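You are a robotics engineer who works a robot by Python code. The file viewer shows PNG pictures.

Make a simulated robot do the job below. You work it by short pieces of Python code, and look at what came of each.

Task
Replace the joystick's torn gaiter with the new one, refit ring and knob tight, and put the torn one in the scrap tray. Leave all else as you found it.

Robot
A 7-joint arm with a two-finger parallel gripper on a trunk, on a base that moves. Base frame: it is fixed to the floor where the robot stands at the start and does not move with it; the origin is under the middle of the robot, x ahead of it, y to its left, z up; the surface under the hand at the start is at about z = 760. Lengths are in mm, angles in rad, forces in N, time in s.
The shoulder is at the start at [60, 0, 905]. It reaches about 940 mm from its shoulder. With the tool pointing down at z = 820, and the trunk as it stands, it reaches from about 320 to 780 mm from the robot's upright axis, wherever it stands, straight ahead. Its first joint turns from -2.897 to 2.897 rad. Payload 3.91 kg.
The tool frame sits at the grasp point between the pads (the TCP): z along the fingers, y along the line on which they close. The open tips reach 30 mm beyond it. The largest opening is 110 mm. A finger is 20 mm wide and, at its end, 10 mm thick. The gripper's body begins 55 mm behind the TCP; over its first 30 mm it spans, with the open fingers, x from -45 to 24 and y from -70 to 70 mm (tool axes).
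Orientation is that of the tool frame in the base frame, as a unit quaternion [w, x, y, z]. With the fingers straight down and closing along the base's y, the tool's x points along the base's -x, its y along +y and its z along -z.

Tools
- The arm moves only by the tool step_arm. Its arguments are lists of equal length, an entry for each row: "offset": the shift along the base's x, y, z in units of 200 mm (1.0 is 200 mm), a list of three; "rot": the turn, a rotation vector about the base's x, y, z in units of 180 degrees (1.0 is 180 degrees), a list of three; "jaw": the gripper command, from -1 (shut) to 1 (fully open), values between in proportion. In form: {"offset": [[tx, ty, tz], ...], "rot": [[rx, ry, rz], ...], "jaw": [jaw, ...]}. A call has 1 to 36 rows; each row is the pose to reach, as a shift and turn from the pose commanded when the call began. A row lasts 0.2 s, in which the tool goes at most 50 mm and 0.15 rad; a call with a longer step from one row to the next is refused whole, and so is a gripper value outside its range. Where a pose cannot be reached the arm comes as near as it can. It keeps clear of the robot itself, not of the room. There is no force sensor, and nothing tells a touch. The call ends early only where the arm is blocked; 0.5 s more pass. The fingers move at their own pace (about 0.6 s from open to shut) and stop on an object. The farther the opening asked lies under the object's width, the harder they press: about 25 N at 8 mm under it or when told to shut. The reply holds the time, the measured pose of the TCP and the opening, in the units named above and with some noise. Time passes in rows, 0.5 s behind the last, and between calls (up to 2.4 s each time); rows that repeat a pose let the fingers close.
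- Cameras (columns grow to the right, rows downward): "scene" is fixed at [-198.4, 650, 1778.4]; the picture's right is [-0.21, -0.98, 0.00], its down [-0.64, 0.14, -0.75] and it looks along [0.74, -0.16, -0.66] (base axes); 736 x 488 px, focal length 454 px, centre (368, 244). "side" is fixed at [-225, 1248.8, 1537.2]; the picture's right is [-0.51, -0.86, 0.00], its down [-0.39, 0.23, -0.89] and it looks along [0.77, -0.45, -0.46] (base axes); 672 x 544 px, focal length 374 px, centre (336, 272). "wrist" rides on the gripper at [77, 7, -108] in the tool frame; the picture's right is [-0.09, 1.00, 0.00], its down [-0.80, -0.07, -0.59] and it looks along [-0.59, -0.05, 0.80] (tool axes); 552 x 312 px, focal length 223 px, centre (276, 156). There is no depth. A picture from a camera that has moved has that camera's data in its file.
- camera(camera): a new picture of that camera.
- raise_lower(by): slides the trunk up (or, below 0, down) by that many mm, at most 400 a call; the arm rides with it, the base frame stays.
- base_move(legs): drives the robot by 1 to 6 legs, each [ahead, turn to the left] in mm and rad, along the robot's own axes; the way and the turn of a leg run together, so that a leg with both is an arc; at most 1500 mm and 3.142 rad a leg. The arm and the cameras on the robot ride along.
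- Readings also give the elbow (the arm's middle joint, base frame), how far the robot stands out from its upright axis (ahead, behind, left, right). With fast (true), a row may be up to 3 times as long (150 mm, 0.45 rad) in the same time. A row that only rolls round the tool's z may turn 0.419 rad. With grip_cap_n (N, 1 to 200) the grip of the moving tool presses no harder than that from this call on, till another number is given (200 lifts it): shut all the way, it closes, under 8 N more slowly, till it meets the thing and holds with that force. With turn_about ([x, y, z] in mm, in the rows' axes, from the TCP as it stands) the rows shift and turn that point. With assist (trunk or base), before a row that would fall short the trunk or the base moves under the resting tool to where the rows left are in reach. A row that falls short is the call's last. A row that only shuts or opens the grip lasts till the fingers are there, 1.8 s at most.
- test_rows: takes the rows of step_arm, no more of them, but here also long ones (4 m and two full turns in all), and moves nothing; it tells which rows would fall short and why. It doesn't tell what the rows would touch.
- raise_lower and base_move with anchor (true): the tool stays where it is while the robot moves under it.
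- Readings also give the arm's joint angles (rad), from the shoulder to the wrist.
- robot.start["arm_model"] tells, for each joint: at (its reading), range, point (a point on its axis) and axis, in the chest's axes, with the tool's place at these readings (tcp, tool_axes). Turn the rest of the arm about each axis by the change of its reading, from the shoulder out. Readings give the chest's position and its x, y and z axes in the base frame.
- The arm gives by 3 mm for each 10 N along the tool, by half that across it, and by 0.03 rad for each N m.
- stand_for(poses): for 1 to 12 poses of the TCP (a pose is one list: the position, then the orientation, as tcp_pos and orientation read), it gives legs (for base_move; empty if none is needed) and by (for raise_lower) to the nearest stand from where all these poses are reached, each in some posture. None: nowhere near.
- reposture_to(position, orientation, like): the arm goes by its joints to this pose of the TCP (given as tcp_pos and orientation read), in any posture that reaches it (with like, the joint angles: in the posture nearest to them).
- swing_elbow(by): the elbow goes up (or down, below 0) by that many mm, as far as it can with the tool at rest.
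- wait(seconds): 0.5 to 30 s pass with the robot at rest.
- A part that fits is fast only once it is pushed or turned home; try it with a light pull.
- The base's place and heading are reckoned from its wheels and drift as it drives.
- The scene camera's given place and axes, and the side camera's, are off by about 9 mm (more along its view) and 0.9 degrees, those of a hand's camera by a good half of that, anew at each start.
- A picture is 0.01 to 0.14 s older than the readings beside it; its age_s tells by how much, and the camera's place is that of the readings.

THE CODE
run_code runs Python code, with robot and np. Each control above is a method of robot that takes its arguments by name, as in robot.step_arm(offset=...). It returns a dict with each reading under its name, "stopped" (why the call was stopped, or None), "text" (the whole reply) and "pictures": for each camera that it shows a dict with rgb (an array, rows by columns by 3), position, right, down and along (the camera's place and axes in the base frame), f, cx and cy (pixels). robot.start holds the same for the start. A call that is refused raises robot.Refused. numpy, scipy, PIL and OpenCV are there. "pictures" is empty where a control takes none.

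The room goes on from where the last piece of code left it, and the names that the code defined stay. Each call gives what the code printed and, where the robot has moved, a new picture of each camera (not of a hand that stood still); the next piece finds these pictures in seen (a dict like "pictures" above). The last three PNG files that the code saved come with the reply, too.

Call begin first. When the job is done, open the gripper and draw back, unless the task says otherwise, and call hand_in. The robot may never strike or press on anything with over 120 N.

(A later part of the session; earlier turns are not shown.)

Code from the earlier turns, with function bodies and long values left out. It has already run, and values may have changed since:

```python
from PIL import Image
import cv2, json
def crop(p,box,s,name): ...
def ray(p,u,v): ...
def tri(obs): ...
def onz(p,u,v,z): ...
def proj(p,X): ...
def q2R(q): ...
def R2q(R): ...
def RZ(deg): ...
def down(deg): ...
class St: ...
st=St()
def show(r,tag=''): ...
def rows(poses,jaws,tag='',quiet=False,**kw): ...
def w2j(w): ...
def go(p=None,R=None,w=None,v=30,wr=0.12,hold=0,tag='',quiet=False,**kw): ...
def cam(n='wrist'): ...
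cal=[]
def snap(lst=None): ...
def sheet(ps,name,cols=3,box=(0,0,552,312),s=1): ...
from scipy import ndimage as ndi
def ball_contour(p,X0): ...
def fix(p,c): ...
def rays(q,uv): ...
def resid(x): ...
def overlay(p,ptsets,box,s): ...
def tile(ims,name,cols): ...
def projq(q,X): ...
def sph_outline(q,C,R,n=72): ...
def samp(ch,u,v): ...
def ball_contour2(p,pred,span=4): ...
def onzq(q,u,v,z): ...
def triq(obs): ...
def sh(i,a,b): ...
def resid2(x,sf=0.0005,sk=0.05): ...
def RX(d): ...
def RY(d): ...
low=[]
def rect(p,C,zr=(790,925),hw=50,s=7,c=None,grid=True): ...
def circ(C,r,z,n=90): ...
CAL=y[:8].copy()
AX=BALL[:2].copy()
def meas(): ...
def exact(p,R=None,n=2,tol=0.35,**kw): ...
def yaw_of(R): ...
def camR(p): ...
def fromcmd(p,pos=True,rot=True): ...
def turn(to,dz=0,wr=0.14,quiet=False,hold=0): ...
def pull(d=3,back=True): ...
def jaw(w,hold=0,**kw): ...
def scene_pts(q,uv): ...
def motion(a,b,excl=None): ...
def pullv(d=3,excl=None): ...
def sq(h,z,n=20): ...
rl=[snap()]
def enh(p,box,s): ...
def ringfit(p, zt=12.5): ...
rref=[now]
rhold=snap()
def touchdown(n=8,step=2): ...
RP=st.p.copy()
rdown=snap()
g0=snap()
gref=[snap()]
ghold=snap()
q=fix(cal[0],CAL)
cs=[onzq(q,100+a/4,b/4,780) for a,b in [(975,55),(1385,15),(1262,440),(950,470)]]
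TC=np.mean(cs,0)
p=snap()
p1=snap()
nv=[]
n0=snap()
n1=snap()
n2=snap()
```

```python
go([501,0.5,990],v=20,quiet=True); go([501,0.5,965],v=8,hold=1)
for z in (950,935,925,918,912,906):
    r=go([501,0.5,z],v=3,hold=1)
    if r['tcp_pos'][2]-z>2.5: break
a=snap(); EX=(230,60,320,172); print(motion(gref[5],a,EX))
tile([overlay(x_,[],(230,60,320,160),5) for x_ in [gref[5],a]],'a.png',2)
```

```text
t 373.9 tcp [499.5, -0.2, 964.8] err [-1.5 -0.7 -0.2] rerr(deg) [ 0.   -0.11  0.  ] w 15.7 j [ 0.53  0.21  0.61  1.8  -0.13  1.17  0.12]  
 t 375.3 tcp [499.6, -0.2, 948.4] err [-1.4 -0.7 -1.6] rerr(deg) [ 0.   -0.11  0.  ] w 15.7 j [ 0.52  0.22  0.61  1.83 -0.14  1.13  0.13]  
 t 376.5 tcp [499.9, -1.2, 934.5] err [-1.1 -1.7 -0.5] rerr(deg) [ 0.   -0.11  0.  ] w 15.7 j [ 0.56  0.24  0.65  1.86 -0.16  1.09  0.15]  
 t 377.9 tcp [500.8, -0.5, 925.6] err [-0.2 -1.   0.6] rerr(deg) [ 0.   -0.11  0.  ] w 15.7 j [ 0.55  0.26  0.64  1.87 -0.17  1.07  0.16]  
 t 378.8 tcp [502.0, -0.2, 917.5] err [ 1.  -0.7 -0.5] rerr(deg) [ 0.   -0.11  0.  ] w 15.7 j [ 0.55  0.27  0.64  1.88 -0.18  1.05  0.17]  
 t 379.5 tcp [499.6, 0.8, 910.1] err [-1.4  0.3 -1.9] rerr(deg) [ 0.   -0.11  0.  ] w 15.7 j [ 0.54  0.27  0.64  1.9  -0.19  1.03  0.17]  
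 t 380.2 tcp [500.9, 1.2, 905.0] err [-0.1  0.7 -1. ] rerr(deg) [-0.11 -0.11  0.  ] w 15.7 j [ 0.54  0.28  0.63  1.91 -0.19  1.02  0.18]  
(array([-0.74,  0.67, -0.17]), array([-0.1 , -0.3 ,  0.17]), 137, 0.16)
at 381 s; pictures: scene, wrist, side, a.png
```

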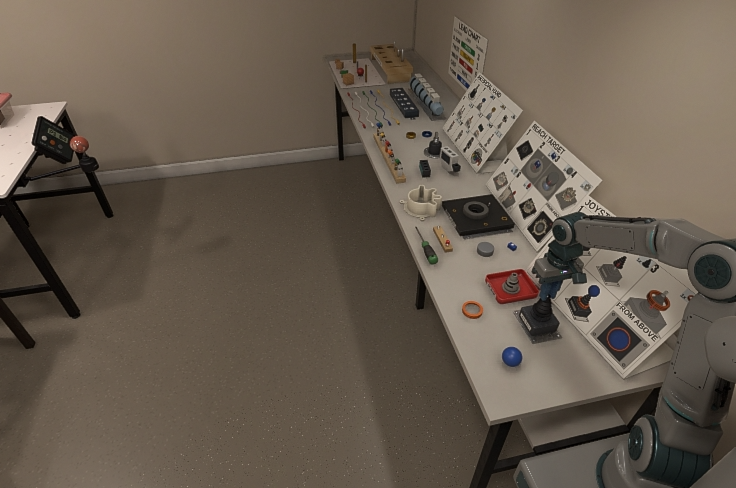

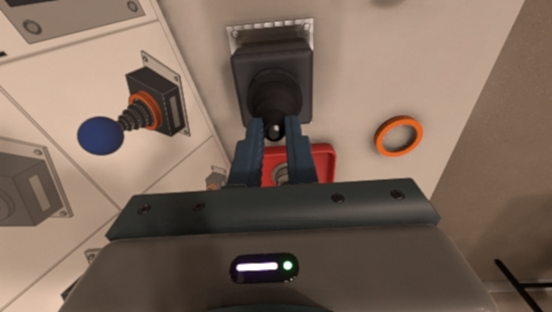

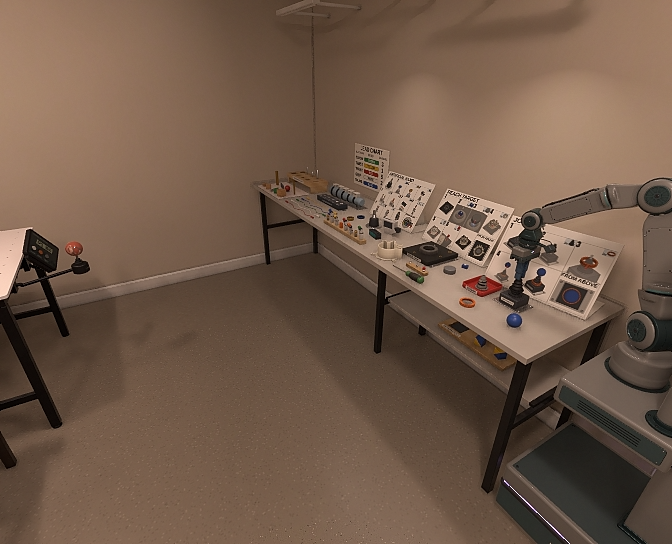

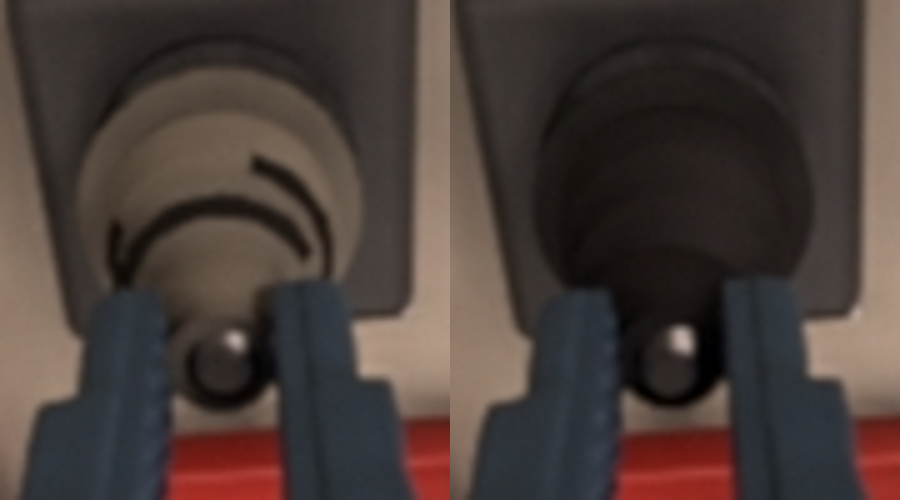

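```python
for z,ref in ((903,4),(900,3),(897,2),(894,1),(891,0),(889,0),(887,0)):
    r=go([501,0.5,z],v=1.5,hold=1,quiet=True); a=snap(); m=motion(gref[ref],a,EX); print(z,r['tcp_pos'],m,r['grip_width'])
    if m[0][2]>3: break
seat=a
go(st.p+[0,0,3.5],quiet=True); jaw(24,2); jaw(45,1); b=snap()
go([501,0.5,965],v=12,quiet=True); jaw(110); turn(-90,wr=0.3,quiet=True)
go([501,90,1000],RX(-60)*down(-90),quiet=True)
go([501,65,895],v=20)
p=snap(low)
tile([rect(x_,AX,zr=(785,895),hw=45,s=8) for x_ in low[-2:]],'a.png',2)
tile([overlay(x_,[],(230,60,320,160),5) for x_ in [gref[0],seat,b]],'b.png',3)
```

```text
903 [499.2, 0.4, 902.7] (array([-0.29,  0.1 , -0.49]), array([-0.04, -0.11,  0.09]), 147, 0.13) 15.7
900 [500.7, 0.6, 898.9] (array([-0.46, -0.85, -0.12]), array([-0.02, -0.15,  0.11]), 166, 0.12) 15.7
897 [500.8, -1.3, 895.7] (array([-0.16, -1.44, -0.02]), array([ 0.06, -0.23,  0.13]), 164, 0.19) 15.7
894 [500.4, -0.3, 893.1] (array([-0.11, -0.09, -0.1 ]), array([-0.06, -0.18,  0.02]), 175, 0.17) 15.7
891 [499.4, -0.9, 890.5] (array([-0.23, -0.78, -0.09]), array([-0.03, -0.07,  0.06]), 164, 0.14) 15.7
889 [499.4, -0.8, 890.5] (array([-0.22, -0.74, -0.06]), array([-0.02, -0.08,  0.04]), 164, 0.15) 15.7
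887 [499.3, -0.8, 890.5] (array([-0.23, -0.76, -0.05]), array([-0.01, -0.11,  0.04]), 164, 0.15) 15.7
 t 400.5 tcp [499.9, 62.5, 893.7] err [-1.1 -2.5 -1.3] rerr(deg) [ 0.02 -0.11 -0.03] w 109.6 j [-0.2   0.56  0.39  1.82 -0.98  1.66  2.57]
at 401 s; pictures: scene, wrist, side, a.png, b.png
```

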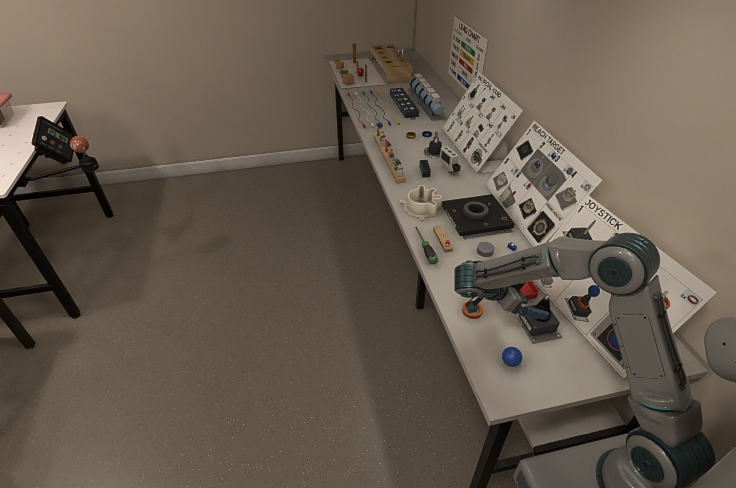

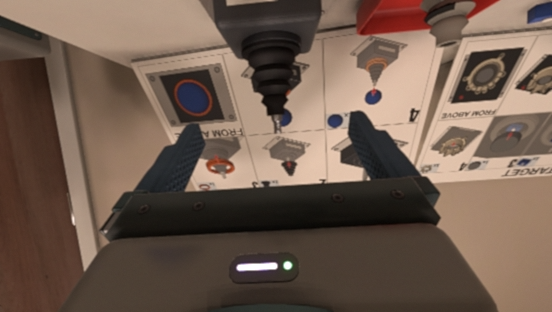

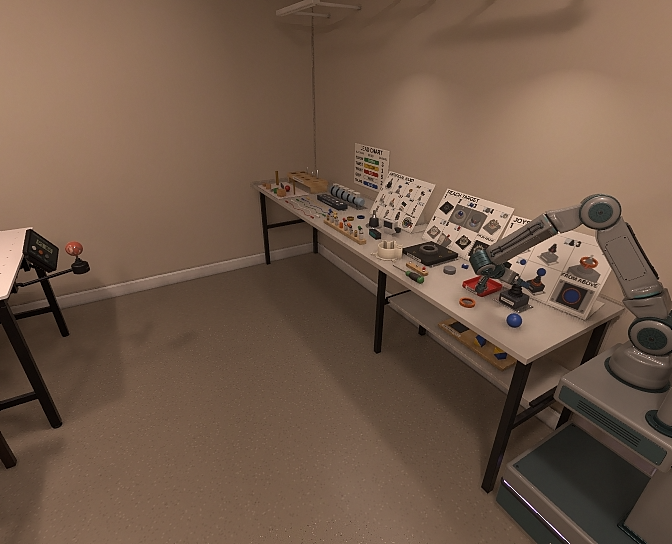

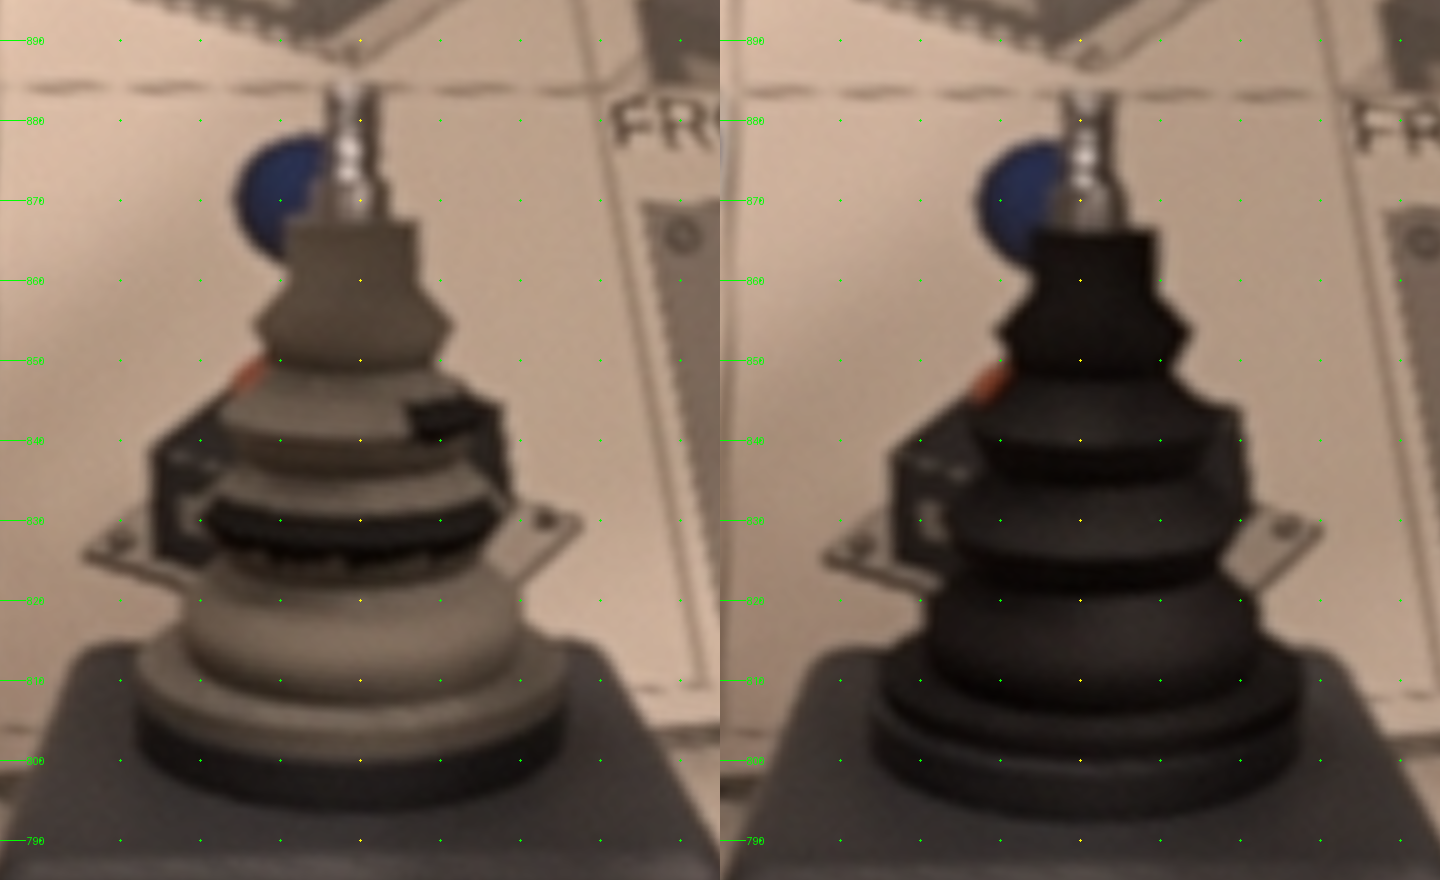

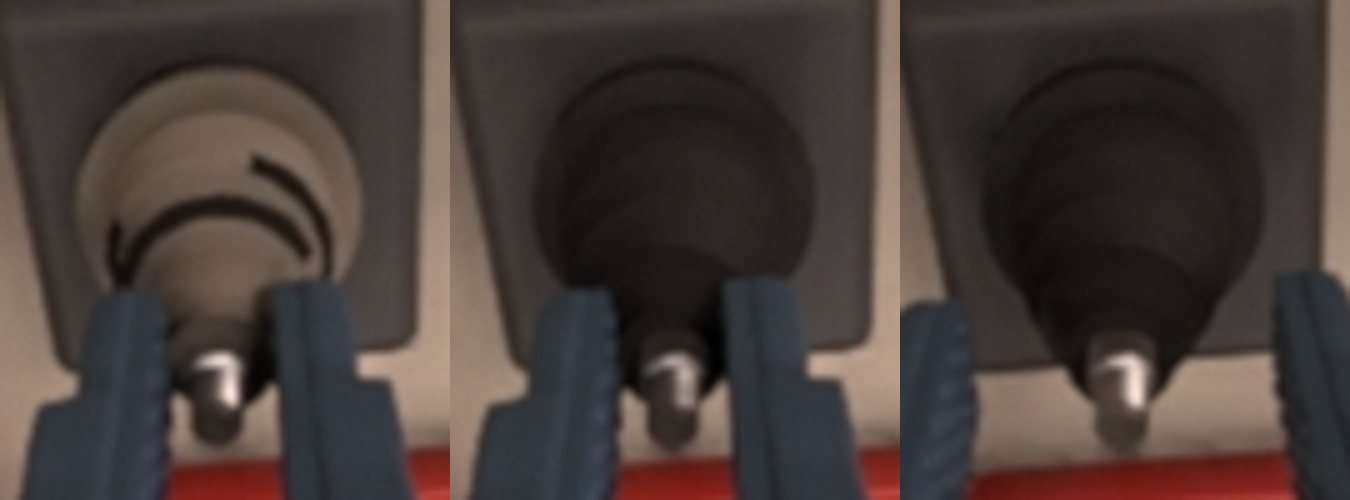

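```python
go([501,90,1000],quiet=True)
go([590,160,950],down(20),w=78,quiet=True); st.yaw=20.
go([590,160,830],quiet=True); go(RP,v=6,hold=1); a=snap(); print(ringfit(a)[:,2],ringfit(rdown)[:,2])
jaw(65,1); jaw(0,1); show(st.last); b=snap()
go([590,160,820],v=5,quiet=True); go([590,160,950],quiet=True); go([501,0.5,950],quiet=True); turn(140); go([501,0.5,945],quiet=True); c=snap()
print(ringfit(c),ringfit(rhold),motion(rhold,c,(220,70,330,172)))
tile([overlay(x_,[],(210,60,340,180),3.6) for x_ in [rdown,a,b,rhold,c]],'a.png',3)
```

```text
t 409.3 tcp [589.3, 158.8, 793.2] err [-0.7 -1.2 -1.3] rerr(deg) [-0.13  0.09 -0.19] w 77.8 j [ 0.24  0.79  0.81  1.61 -0.65  1.03  0.43]  
[ 96.1 106.6] [ 95.4 105.8]
 t 411.3 tcp [589.6, 158.9, 792.9] err [-0.4 -1.1 -1.6] rerr(deg) [-0.23 -0.04 -0.19] w 58.8 j [ 0.24  0.79  0.81  1.61 -0.65  1.03  0.43]  
yaw 140 cmdz 950.0 tcp [500.7, 0.2, 949.5] dz -0.5 rerr [-0.08 -0.22  0.01] w 58.8 j7 -1.768
[[ 94.3  90.5  89.4  89.8  92.8]
 [112.4 108.1 107.  107.8 110.4]] [[ 93.9  90.   89.   89.4  92.1]
 [111.5 107.1 105.8 106.6 109.7]] (array([ 0.7 , -0.24, -0.06]), array([-0.13, -0.06, -0.16]), 102, 0.05)
at 421 s; pictures: scene, wrist, side, a.png
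```

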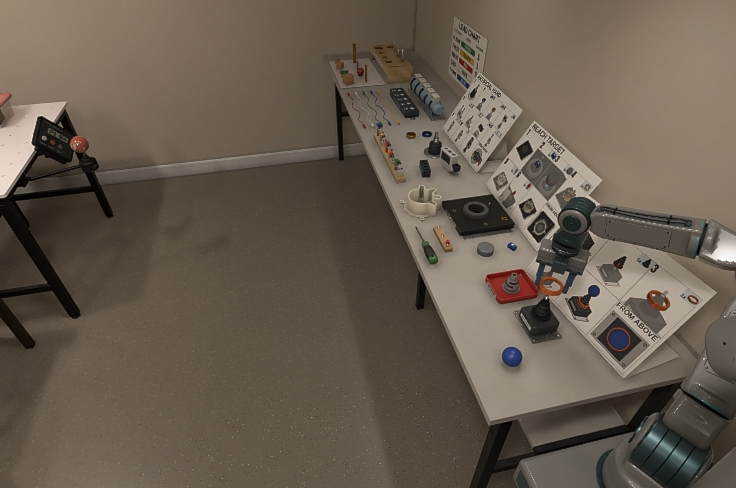

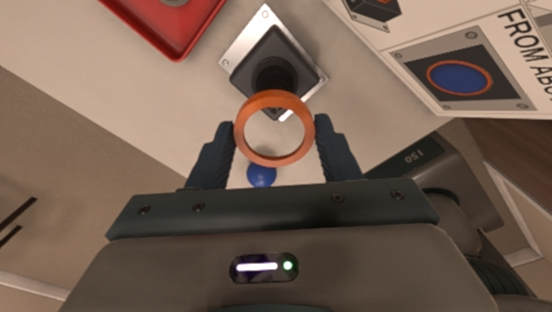

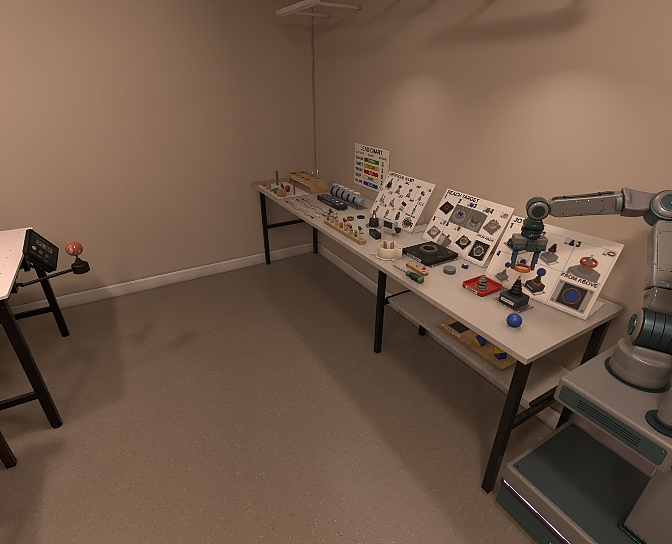

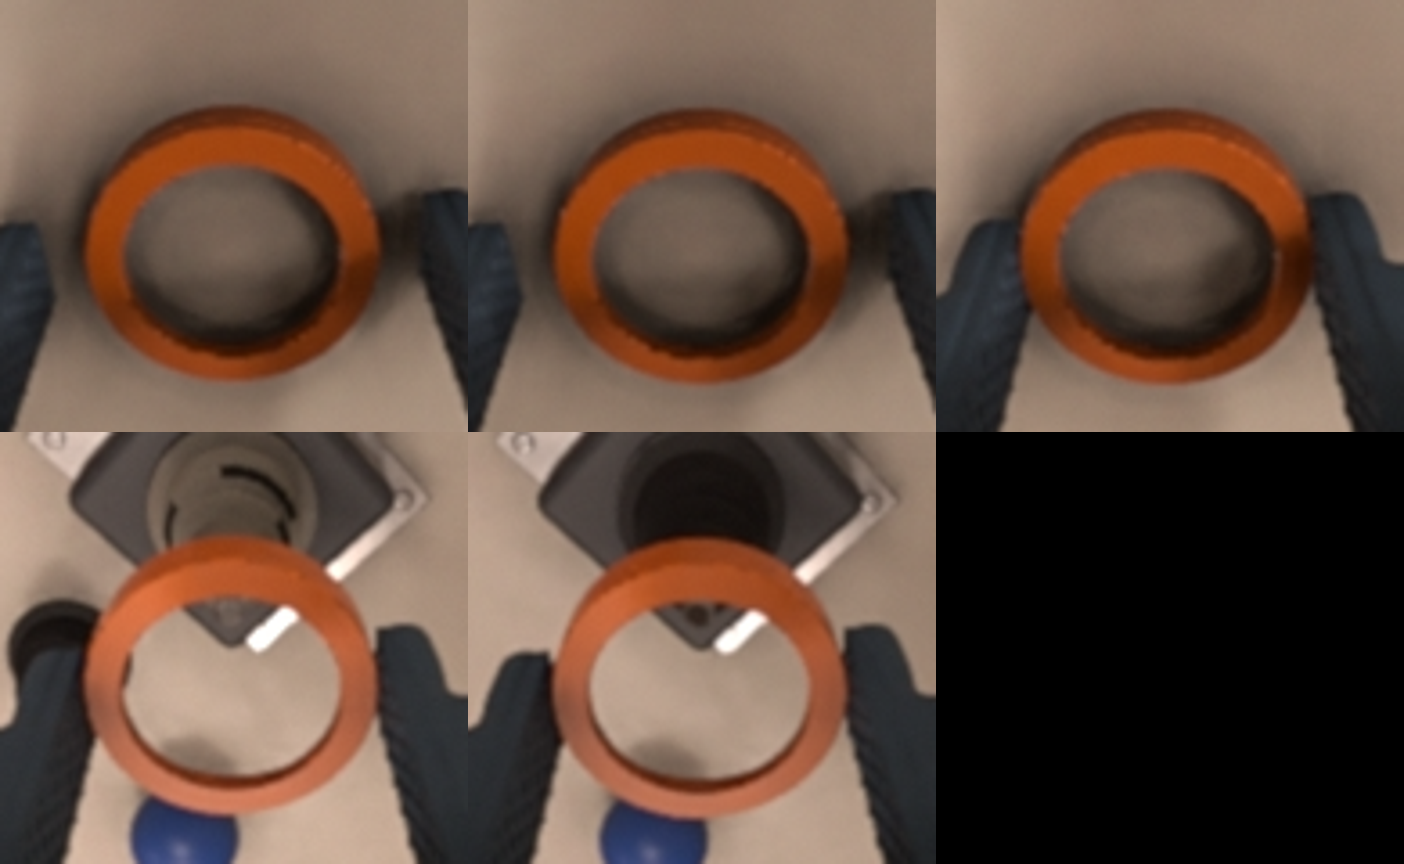

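```python
r=robot.wait(seconds=0.5); print(r['elbow'],r['joint angles'],r['stands out'])
r=robot.swing_elbow(by=60); print(r['text']); st.last=r
```

```text
[212.6, -199.0, 1192.9] [1.068, 0.712, 1.567, 1.841, -0.733, 1.363, -1.759] [580.0, 250.0, 258.0, 283.0]
clock: 423.0
tcp_pos: [499.9, 0.3, 944.6]
orientation: [-0.001, 0.939, -0.344, 0.001]
grip_width: 58.8
joint angles: [0.955, 0.394, 1.197, 1.841, -0.4, 1.176, -2.065]
elbow: [178.0, -108.8, 1252.1]
trunk travel left (down, up): [-350.0, 260.0]
robot x, y, heading: [2.1, 0.4, -0.001]
stands out: [580.0, 250.0, 258.0, 258.0]
chest position: [-1.0, 0.3, 905.7]
chest axes: [[1.0, 0.0, -0.0001], [0.0, 1.0, 0.0001], [0.0001, -0.0001, 1.0]]
at 423 s; pictures: scene, wrist, side
```

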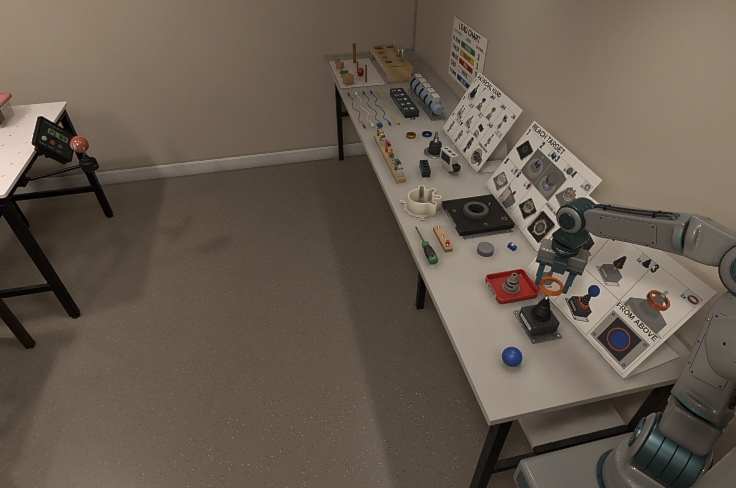

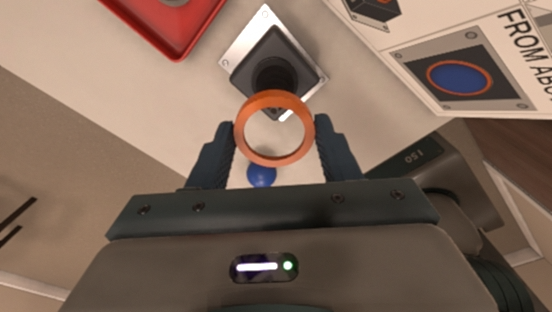

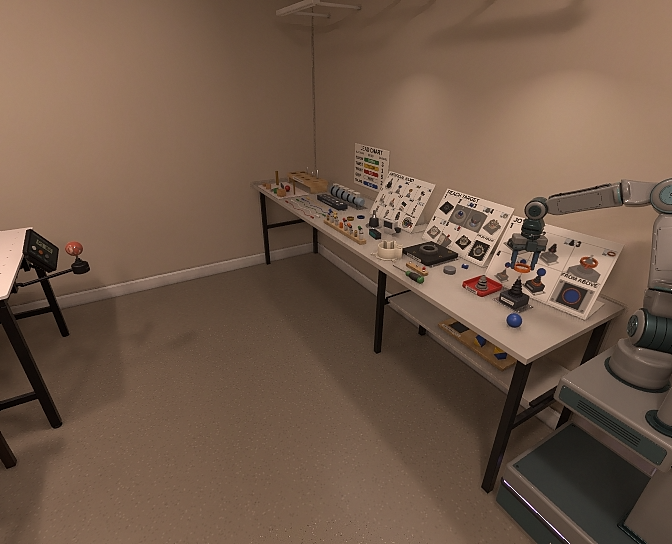

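```python
EXR=(225,80,325,172)
go([501,0.5,900],v=10,quiet=True); go([501,0.5,861.6],v=6,quiet=True,hold=1)
for k in (6,4,3,2,1,0):
    z=843.6+3*k
    r=go([501,0.5,z],v=1.5,quiet=True,hold=1); a=snap(); m=motion(rref[k],a,EXR); print(z,r['tcp_pos'],m,r['grip_width'],ringfit(a)[:,2],r['elbow'])
    if m[0][2]>2.0: break
tile([overlay(x_,[],(210,60,340,190),4.5) for x_ in [rref[k],a]],'a.png',2)
```

```text
861.6 [499.9, -1.0, 860.0] (array([-0.41, -0.66,  0.51]), array([-0.16,  0.06, -0.17]), 79, 0.11) 58.8 [ 89.2 107.2] [215.2, -128.6, 1230.8]
855.6 [501.8, -0.0, 855.5] (array([0.17, 0.4 , 0.61]), array([-0.05,  0.05, -0.21]), 85, 0.14) 58.8 [ 89.4 107.6] [217.5, -130.2, 1229.4]
852.6 [500.7, 0.1, 853.2] (array([ 0.08, -0.23,  0.13]), array([-0.19, -0.03, -0.16]), 81, 0.13) 58.8 [ 89.5 107.6] [220.4, -127.6, 1230.4]
849.6 [500.1, -0.3, 848.7] (array([ 0.08, -1.34,  0.01]), array([-0.1 , -0.01, -0.18]), 88, 0.18) 58.8 [ 89.7 107.6] [218.9, -125.2, 1227.8]
846.6 [501.0, -0.6, 846.2] (array([ 0.47, -0.37, -0.22]), array([-0.12, -0.02, -0.18]), 87, 0.15) 58.8 [ 90.  107.6] [221.9, -130.2, 1225.1]
843.6 [500.4, -0.8, 843.0] (array([ 0.6 , -0.61,  1.1 ]), array([-0.07, -0.08, -0.18]), 66, 0.09) 58.8 [ 90.1 107.6] [225.6, -131.1, 1224.1]
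at 434 s; pictures: scene, wrist, side, a.png
```

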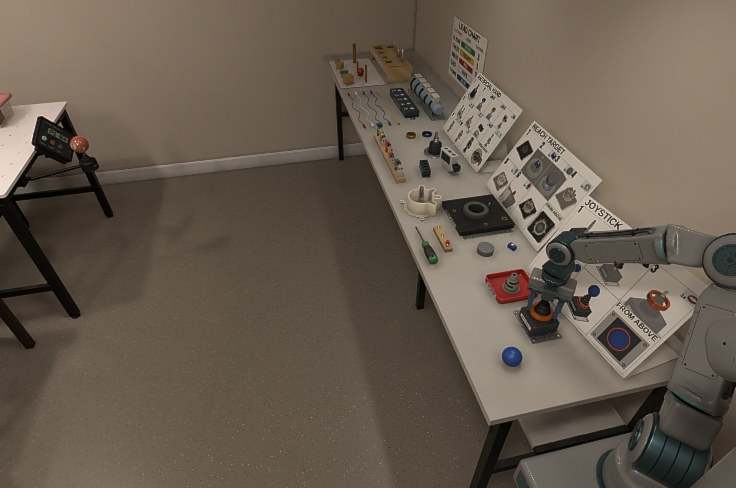

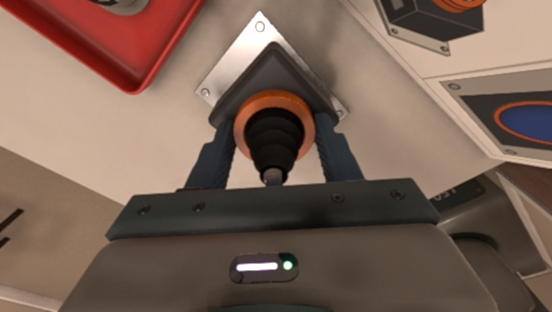

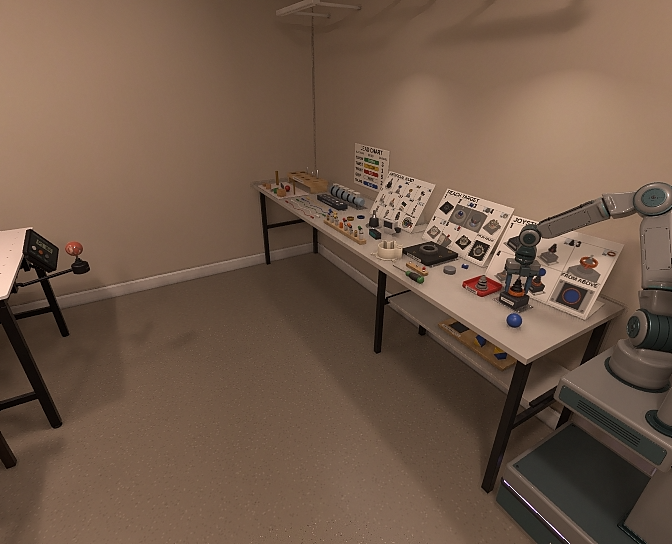

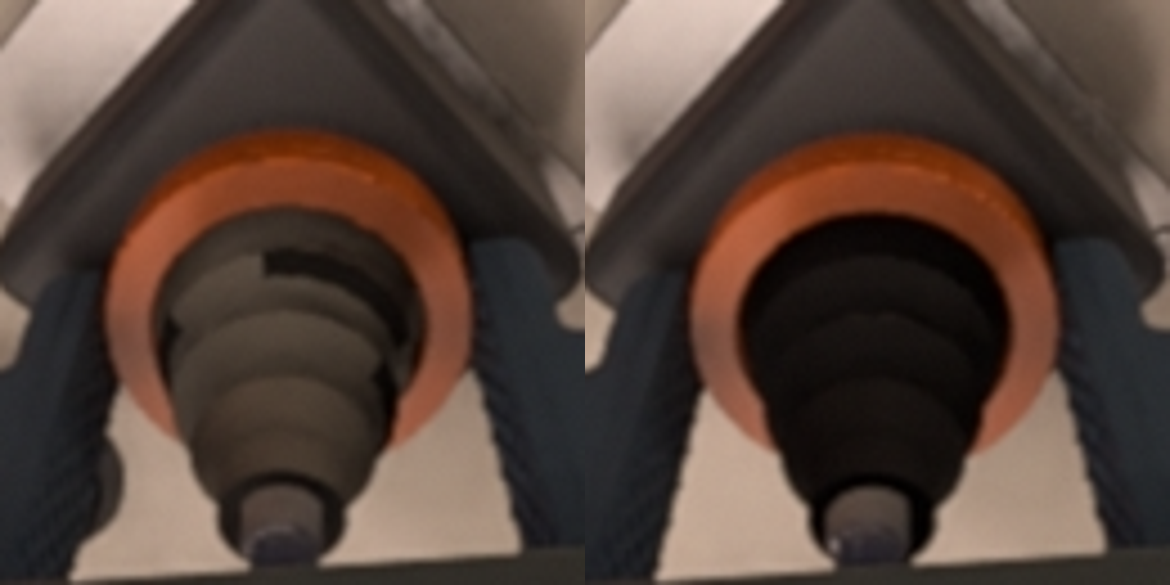

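```python
for z in (842,840.5,839,837.5,836):
    r=go([501,0.5,z],v=1.5,quiet=True,hold=1); a=snap(); m=motion(rl[-1],a,EXR); print(z,r['tcp_pos'],m,r['grip_width'],ringfit(a)[:,2])
    if m[0][2]-(z-840.6)>3.5: break
print(ringfit(rl[-1])[:,2])
tile([overlay(x_,[],(210,60,340,190),4.5) for x_ in [rl[-1],a]],'a.png',2)
```

```text
842 [500.3, -1.4, 841.4] (array([ 0.06, -0.85,  1.58]), array([0.04, 0.12, 0.6 ]), 70, 0.17) 58.8 [ 90.1 107.6]
840.5 [500.2, 0.7, 839.7] (array([-0.53, -0.36,  0.44]), array([-0.03,  0.03,  0.62]), 70, 0.15) 58.8 [ 90.1 107.5]
839 [499.9, 0.9, 838.7] (array([-0.47, -0.37, -1.1 ]), array([-0.  ,  0.1 ,  0.62]), 68, 0.12) 58.8 [ 90.1 107.5]
837.5 [500.4, 1.0, 838.4] (array([ 0.2 , -0.22, -0.96]), array([ 0.04, -0.02,  0.62]), 70, 0.18) 58.8 [ 90.2 107.5]
836 [502.7, 0.4, 839.3] (array([ 0.21, -0.29, -1.  ]), array([ 0.1 , -0.02,  0.57]), 68, 0.18) 58.8 [ 90.3 107.4]
[ 89.2 105.9]
at 439 s; pictures: scene, wrist, side, a.png
```

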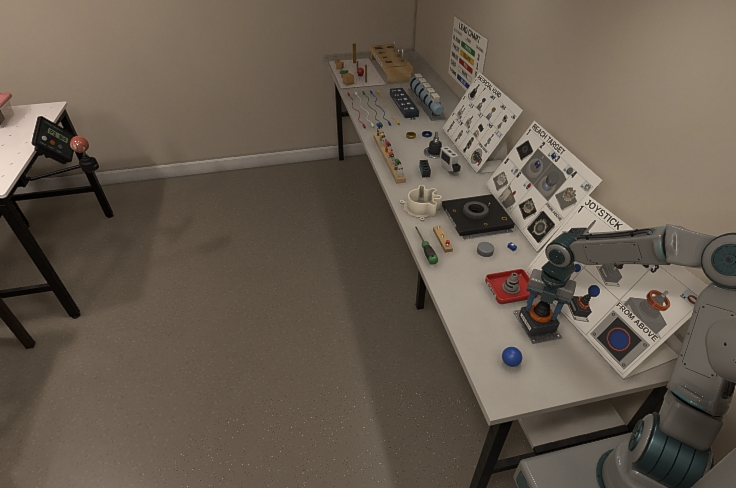

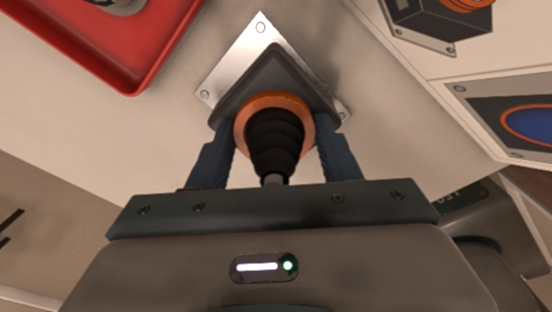

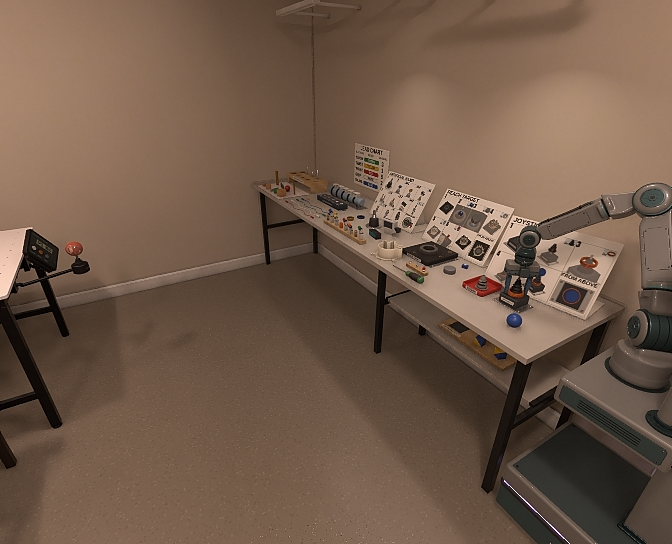

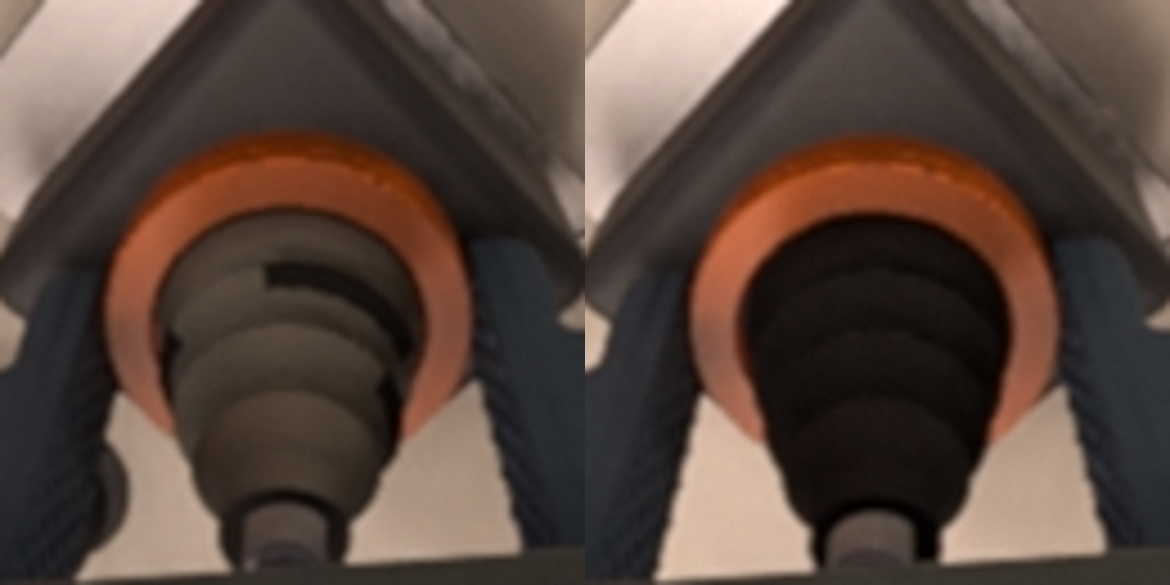

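```python
go([501,0.5,837],quiet=True)
rl2=[]
for t in list(range(135,85,-5)):
    turn(t,wr=0.05,hold=0); rl2.append(cam()); print('     ',ringfit(rl2[-1])[:,2])
```

```text
yaw 135 cmdz 837.0 tcp [502.4, 0.5, 839.1] dz 2.1 rerr [ 0.12 -0.3   0.69] w 58.8 j7 -1.869
      [ 90.4 107.2]
yaw 130 cmdz 837.0 tcp [502.5, 0.6, 839.0] dz 2.0 rerr [-0.05 -0.1   0.61] w 58.5 j7 -1.792
      [ 90.4 107.1]
yaw 125 cmdz 837.0 tcp [502.5, 0.5, 838.9] dz 1.9 rerr [-0.   -0.26  0.74] w 58.3 j7 -1.721
      [ 90.2 107.4]
yaw 120 cmdz 837.0 tcp [501.4, -0.4, 837.7] dz 0.7 rerr [ 0.1  -0.06  0.57] w 58.0 j7 -1.649
      [ 90.2 107.1]
yaw 115 cmdz 837.0 tcp [501.7, -0.6, 837.5] dz 0.5 rerr [0.12 0.19 0.07] w 58.0 j7 -1.571
      [ 90.2 107.7]
yaw 110 cmdz 837.0 tcp [501.6, -0.7, 837.2] dz 0.2 rerr [0.23 0.12 0.36] w 57.2 j7 -1.501
      [ 90.4 107.9]
yaw 105 cmdz 837.0 tcp [501.6, -0.7, 837.2] dz 0.2 rerr [0.16 0.02 1.01] w 57.2 j7 -1.44
      [ 90.4 107.9]
yaw 100 cmdz 837.0 tcp [501.5, -0.7, 837.2] dz 0.2 rerr [ 0.25 -0.06  0.55] w 57.2 j7 -1.358
      [ 90.3 107.9]
yaw 95 cmdz 837.0 tcp [501.5, -0.7, 837.2] dz 0.2 rerr [ 0.08 -0.08  0.35] w 57.2 j7 -1.279
      [ 90.3 107.9]
yaw 90 cmdz 837.0 tcp [501.4, -0.7, 837.2] dz 0.2 rerr [ 0.16 -0.16  0.81] w 57.2 j7 -1.213
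      [ 90.4 107.9]
at 446 s; pictures: scene, wrist, side
```

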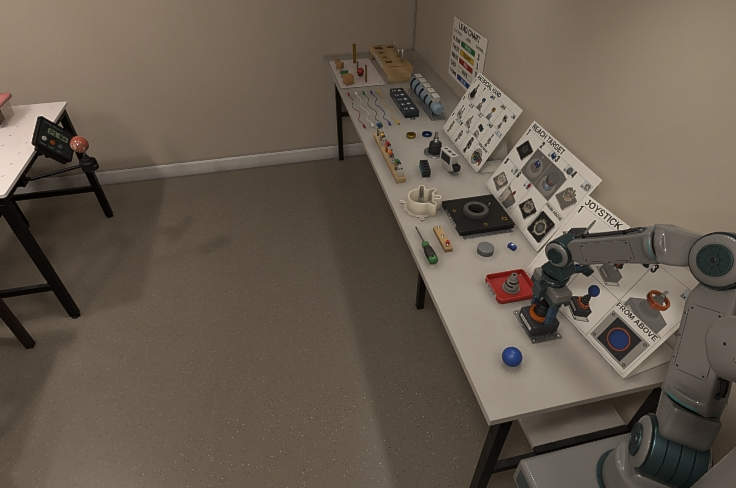

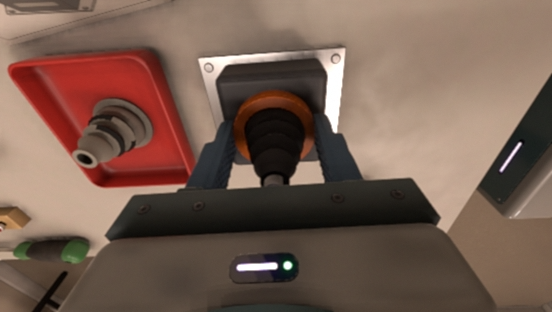

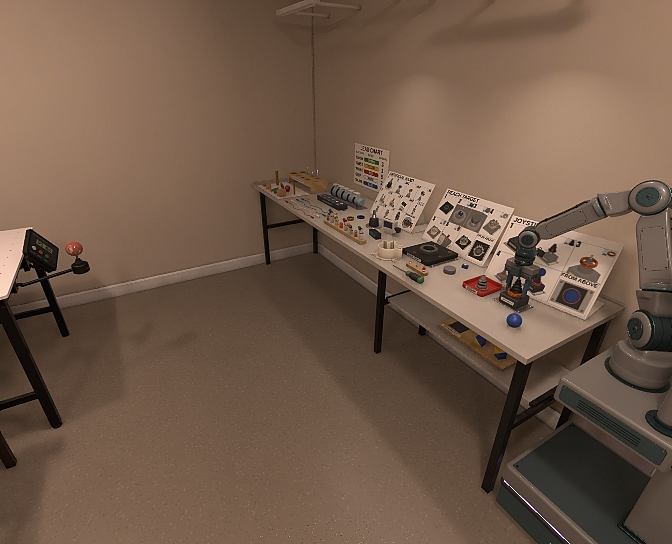

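```python
base=snap(); print(ringfit(base)[:,2])
for z in (838,839,840,841,842):
    r=go([501,0.5,z],v=1,quiet=True,hold=1); a=snap(); m=motion(base,a,EXR); print(z,r['tcp_pos'],m,r['grip_width'],ringfit(a)[:,2])
    if m[0][2]>1.5: break
tile([overlay(x_,[],(210,60,340,190),4.5) for x_ in [base,a]],'a.png',2)
```

```text
[ 90.3 107.8]
838 [501.4, -0.7, 837.2] (array([-0.02, -0.07,  0.  ]), array([ 0.03, -0.04,  0.01]), 53, 0.03) 57.2 [ 90.4 107.8]
839 [501.4, -0.7, 837.2] (array([ 0.  , -0.01, -0.01]), array([ 0.01,  0.01, -0.02]), 53, 0.02) 57.2 [ 90.4 107.8]
840 [501.4, -0.7, 837.2] (array([0.01, 0.04, 0.35]), array([ 0.01,  0.11, -0.05]), 53, 0.07) 57.2 [ 90.2 107.8]
841 [501.7, 0.0, 841.2] (array([-0.07, -0.32,  2.92]), array([ 0.17, -0.19, -0.12]), 53, 0.14) 57.2 [ 90.1 107.9]
at 451 s; pictures: scene, wrist, side, a.png
```

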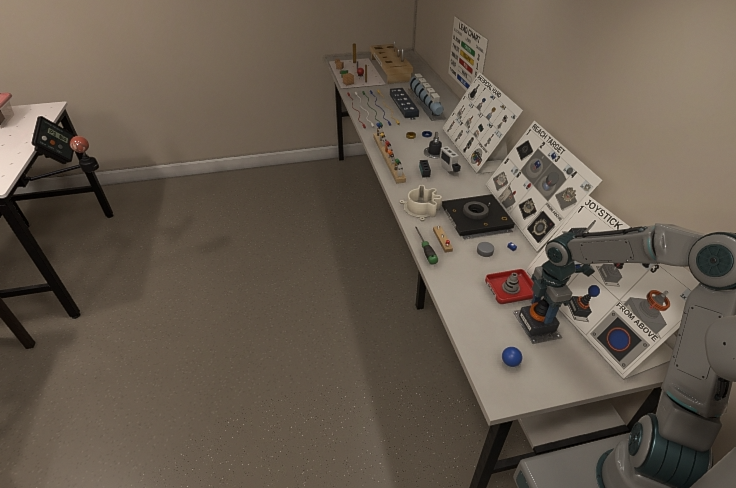

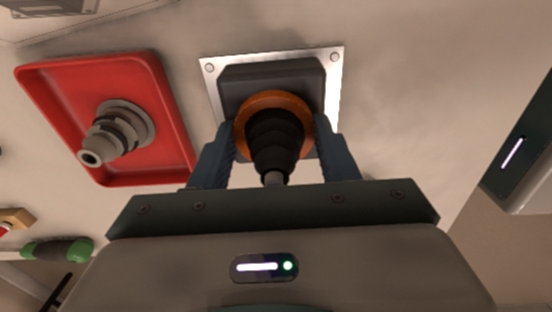

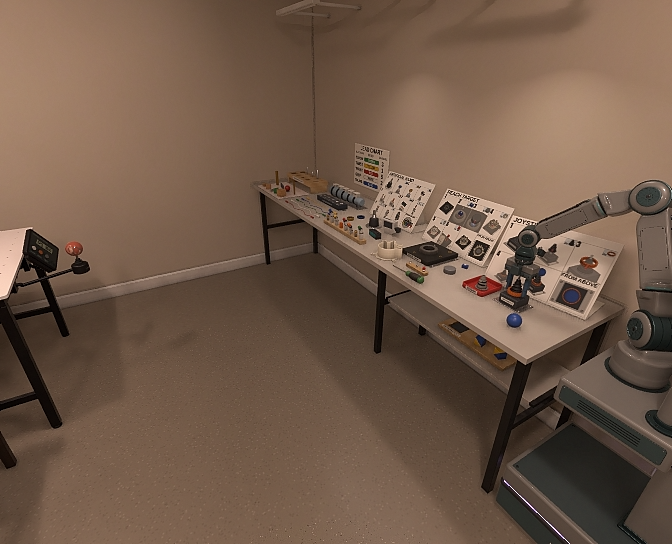

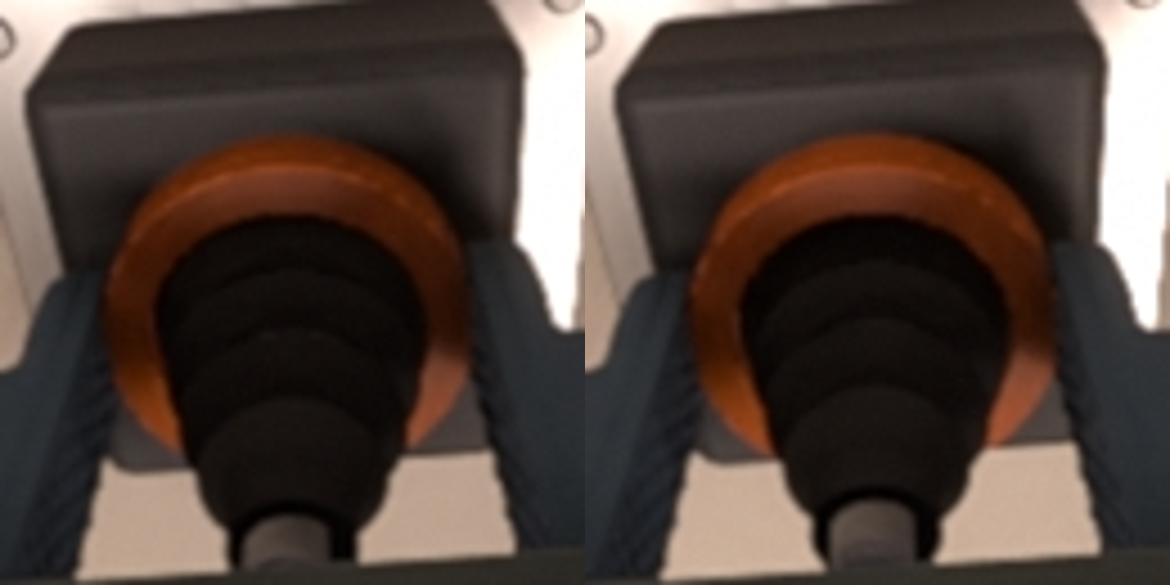

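```python
for z in (840,839,838,837,835.5,834,832.5,831):
    r=go([501,0.5,z],v=1,quiet=True,hold=1); a=snap(); m=motion(base,a,EXR); print(z,r['tcp_pos'],m,r['grip_width'],ringfit(a)[:,2])
go([501,0.5,837],v=2,quiet=True,hold=1); a=snap(); print(motion(base,a,EXR),ringfit(a)[:,2])
jaw(65,2); jaw(78,1); ropen=snap()
go([501,0.5,950],v=10,quiet=True); jaw(110); turn(-90,wr=0.3,quiet=True)
go([501,90,1000],RX(-60)*down(-90),quiet=True)
go([501,65,895],v=20)
p=snap(low)
tile([rect(x_,AX,zr=(785,895),hw=45,s=8) for x_ in (low[2],p)],'a.png',2)
```

```text
840 [500.2, 0.6, 839.3] (array([-0.12, -0.23,  2.81]), array([ 0.14, -0.17, -0.11]), 53, 0.13) 57.2 [ 90.1 107.9]
839 [501.4, -0.5, 839.8] (array([-0.23,  0.04,  1.17]), array([ 0.08, -0.06, -0.11]), 53, 0.09) 57.2 [ 90.1 107.9]
838 [499.7, 0.3, 837.6] (array([-0.63, -0.15, -0.05]), array([-0.06,  0.15, -0.16]), 53, 0.12) 57.2 [ 90.3 107.8]
837 [499.7, 0.2, 837.4] (array([-0.53, -0.28, -0.79]), array([-0.03,  0.03, -0.12]), 53, 0.09) 57.2 [ 90.5 107.8]
835.5 [499.7, 0.2, 837.4] (array([-0.52, -0.27, -0.79]), array([-0.03,  0.03, -0.12]), 53, 0.08) 57.2 [ 90.5 107.8]
834 [499.7, 0.2, 837.4] (array([-0.53, -0.24, -0.78]), array([-0.04,  0.03, -0.12]), 53, 0.07) 57.2 [ 90.5 107.8]
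832.5 [499.7, 0.2, 837.4] (array([-0.53, -0.21, -0.75]), array([-0.06,  0.04, -0.13]), 53, 0.07) 57.2 [ 90.5 107.8]
831 [499.7, 0.2, 837.4] (array([-0.54, -0.18, -0.74]), array([-0.09,  0.03, -0.13]), 53, 0.07) 57.2 [ 90.4 107.9]
(array([-0.55, -0.22, -0.75]), array([-0.07,  0.03, -0.12]), 53, 0.09) [ 90.3 107.9]
 t 474.8 tcp [499.5, 62.4, 893.1] err [-1.5 -2.6 -1.9] rerr(deg) [ 0.02 -0.25  0.05] w 110.0 j [-0.19  0.56  0.4   1.82 -0.99  1.66  2.57]
at 475 s; pictures: scene, wrist, side, a.png
```

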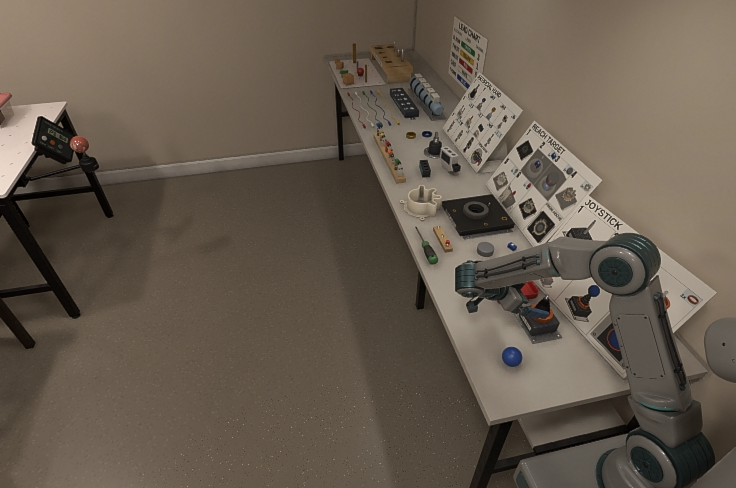

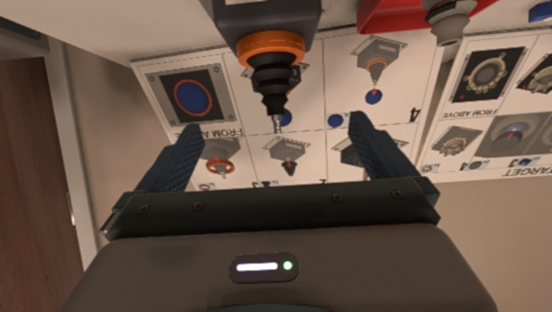

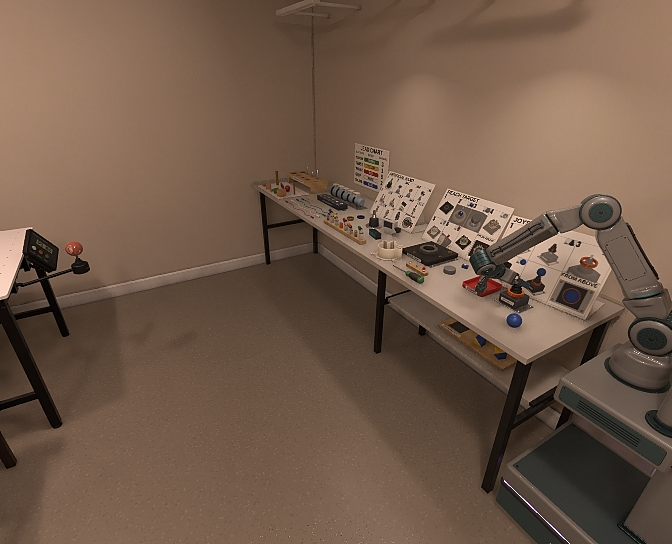

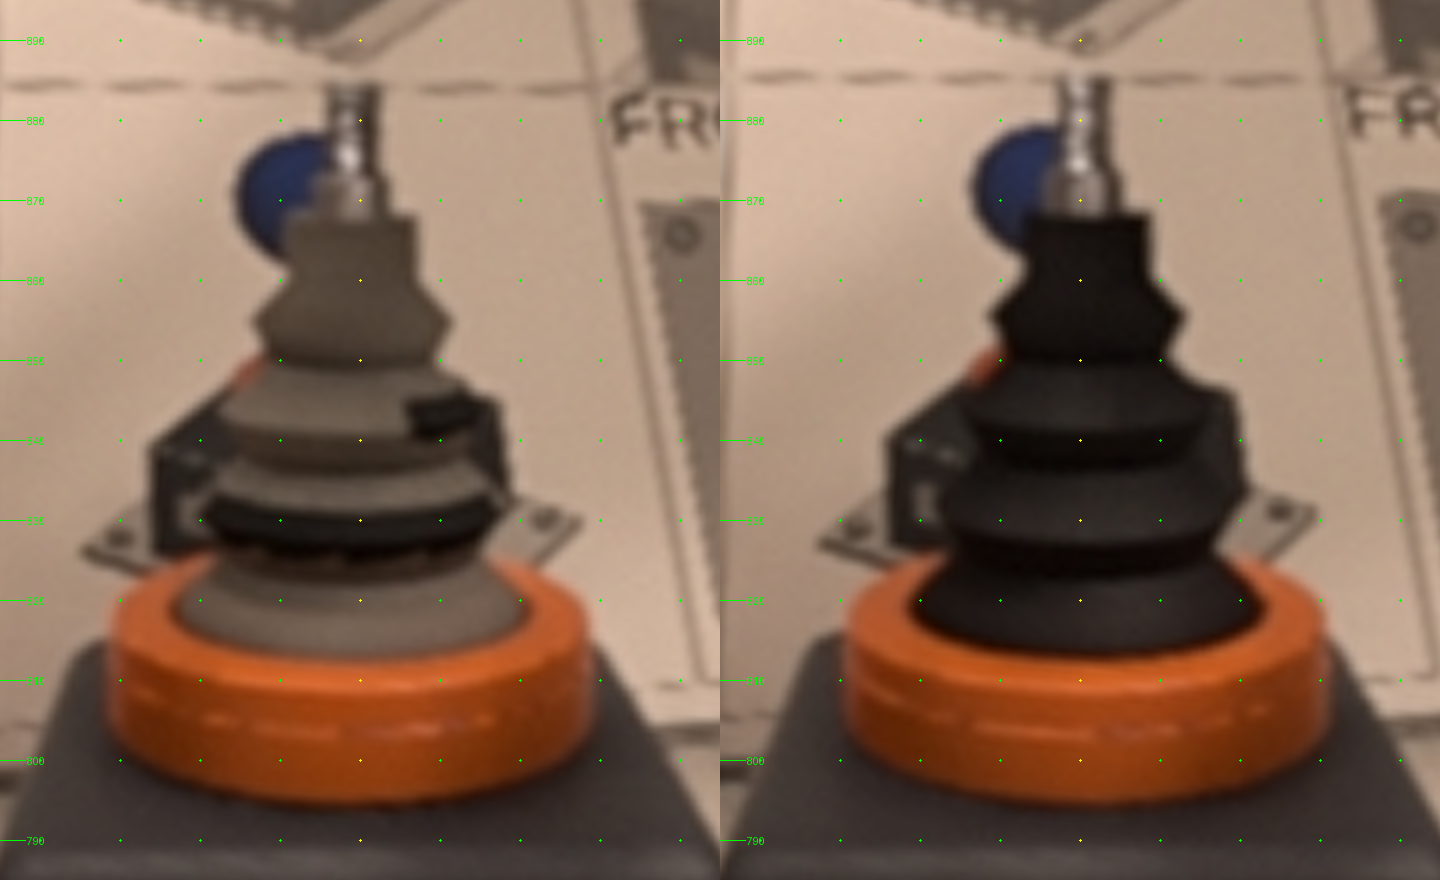

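```python
import matplotlib; matplotlib.use('Agg'); import matplotlib.pyplot as plt
def ring_pts(p,pred,inner):
    im=p['rgb'].astype(float); ch=im[...,0]-im[...,2]; c=pred.mean(0); pts=[]
    for P_ in pred:
        n=(P_-c)/np.linalg.norm(P_-c); t=np.arange(-4,4,0.1)
        pr=samp(ch,P_[0]+t*n[0],P_[1]+t*n[1]); g=ndi.gaussian_filter1d(pr,4,order=1,mode='nearest')*(1 if inner else -1); i=np.argmax(g)
        if 8<i<len(t)-9 and g[i]>2: 
            w=np.clip(g[max(0,i-15):i+16],0,None)**2; pts.append(P_+(t[max(0,i-15):i+16]@w/w.sum())*n)
    return np.array(pts)
yaws=[-155,-150,-145,-135,-115,-85]+list(range(-70,146,15))
# strip of centre column across the stroke
def strip(ps,name,v0=80,v1=185):
    cols=[cv2.resize(p['rgb'][v0:v1,270:277],(56,(v1-v0)*9),interpolation=cv2.INTER_CUBIC) for p in ps]
    a=np.concatenate(cols,1).astype(float); a=255*(a/255)**0.6; Image.fromarray(a.astype(np.uint8)).save(name)
strip(rl+[rref[0]],'a.png')
for yv,p in zip(yaws,rl): print(yv,ringfit(p)[:,2],end=' | ')
print(); print('open',ringfit(ropen)[:,2],motion(base,ropen,(200,80,350,172)))
for i,j in ((19,2),(18,5),(17,8)): print(yaws[i],motion(rl[i],rl2[j],EXR),ringfit(rl[i])[:,2],ringfit(rl2[j])[:,2])
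```

```text
Traceback (most recent call last):
  File "code51", line 2, in <module>
    import matplotlib; matplotlib.use('Agg'); import matplotlib.pyplot as plt
    ^^^^^^^^^^^^^^^^^
ModuleNotFoundError: No module named 'matplotlib'
at 475 s; pictures: none, as the robot has not moved
```

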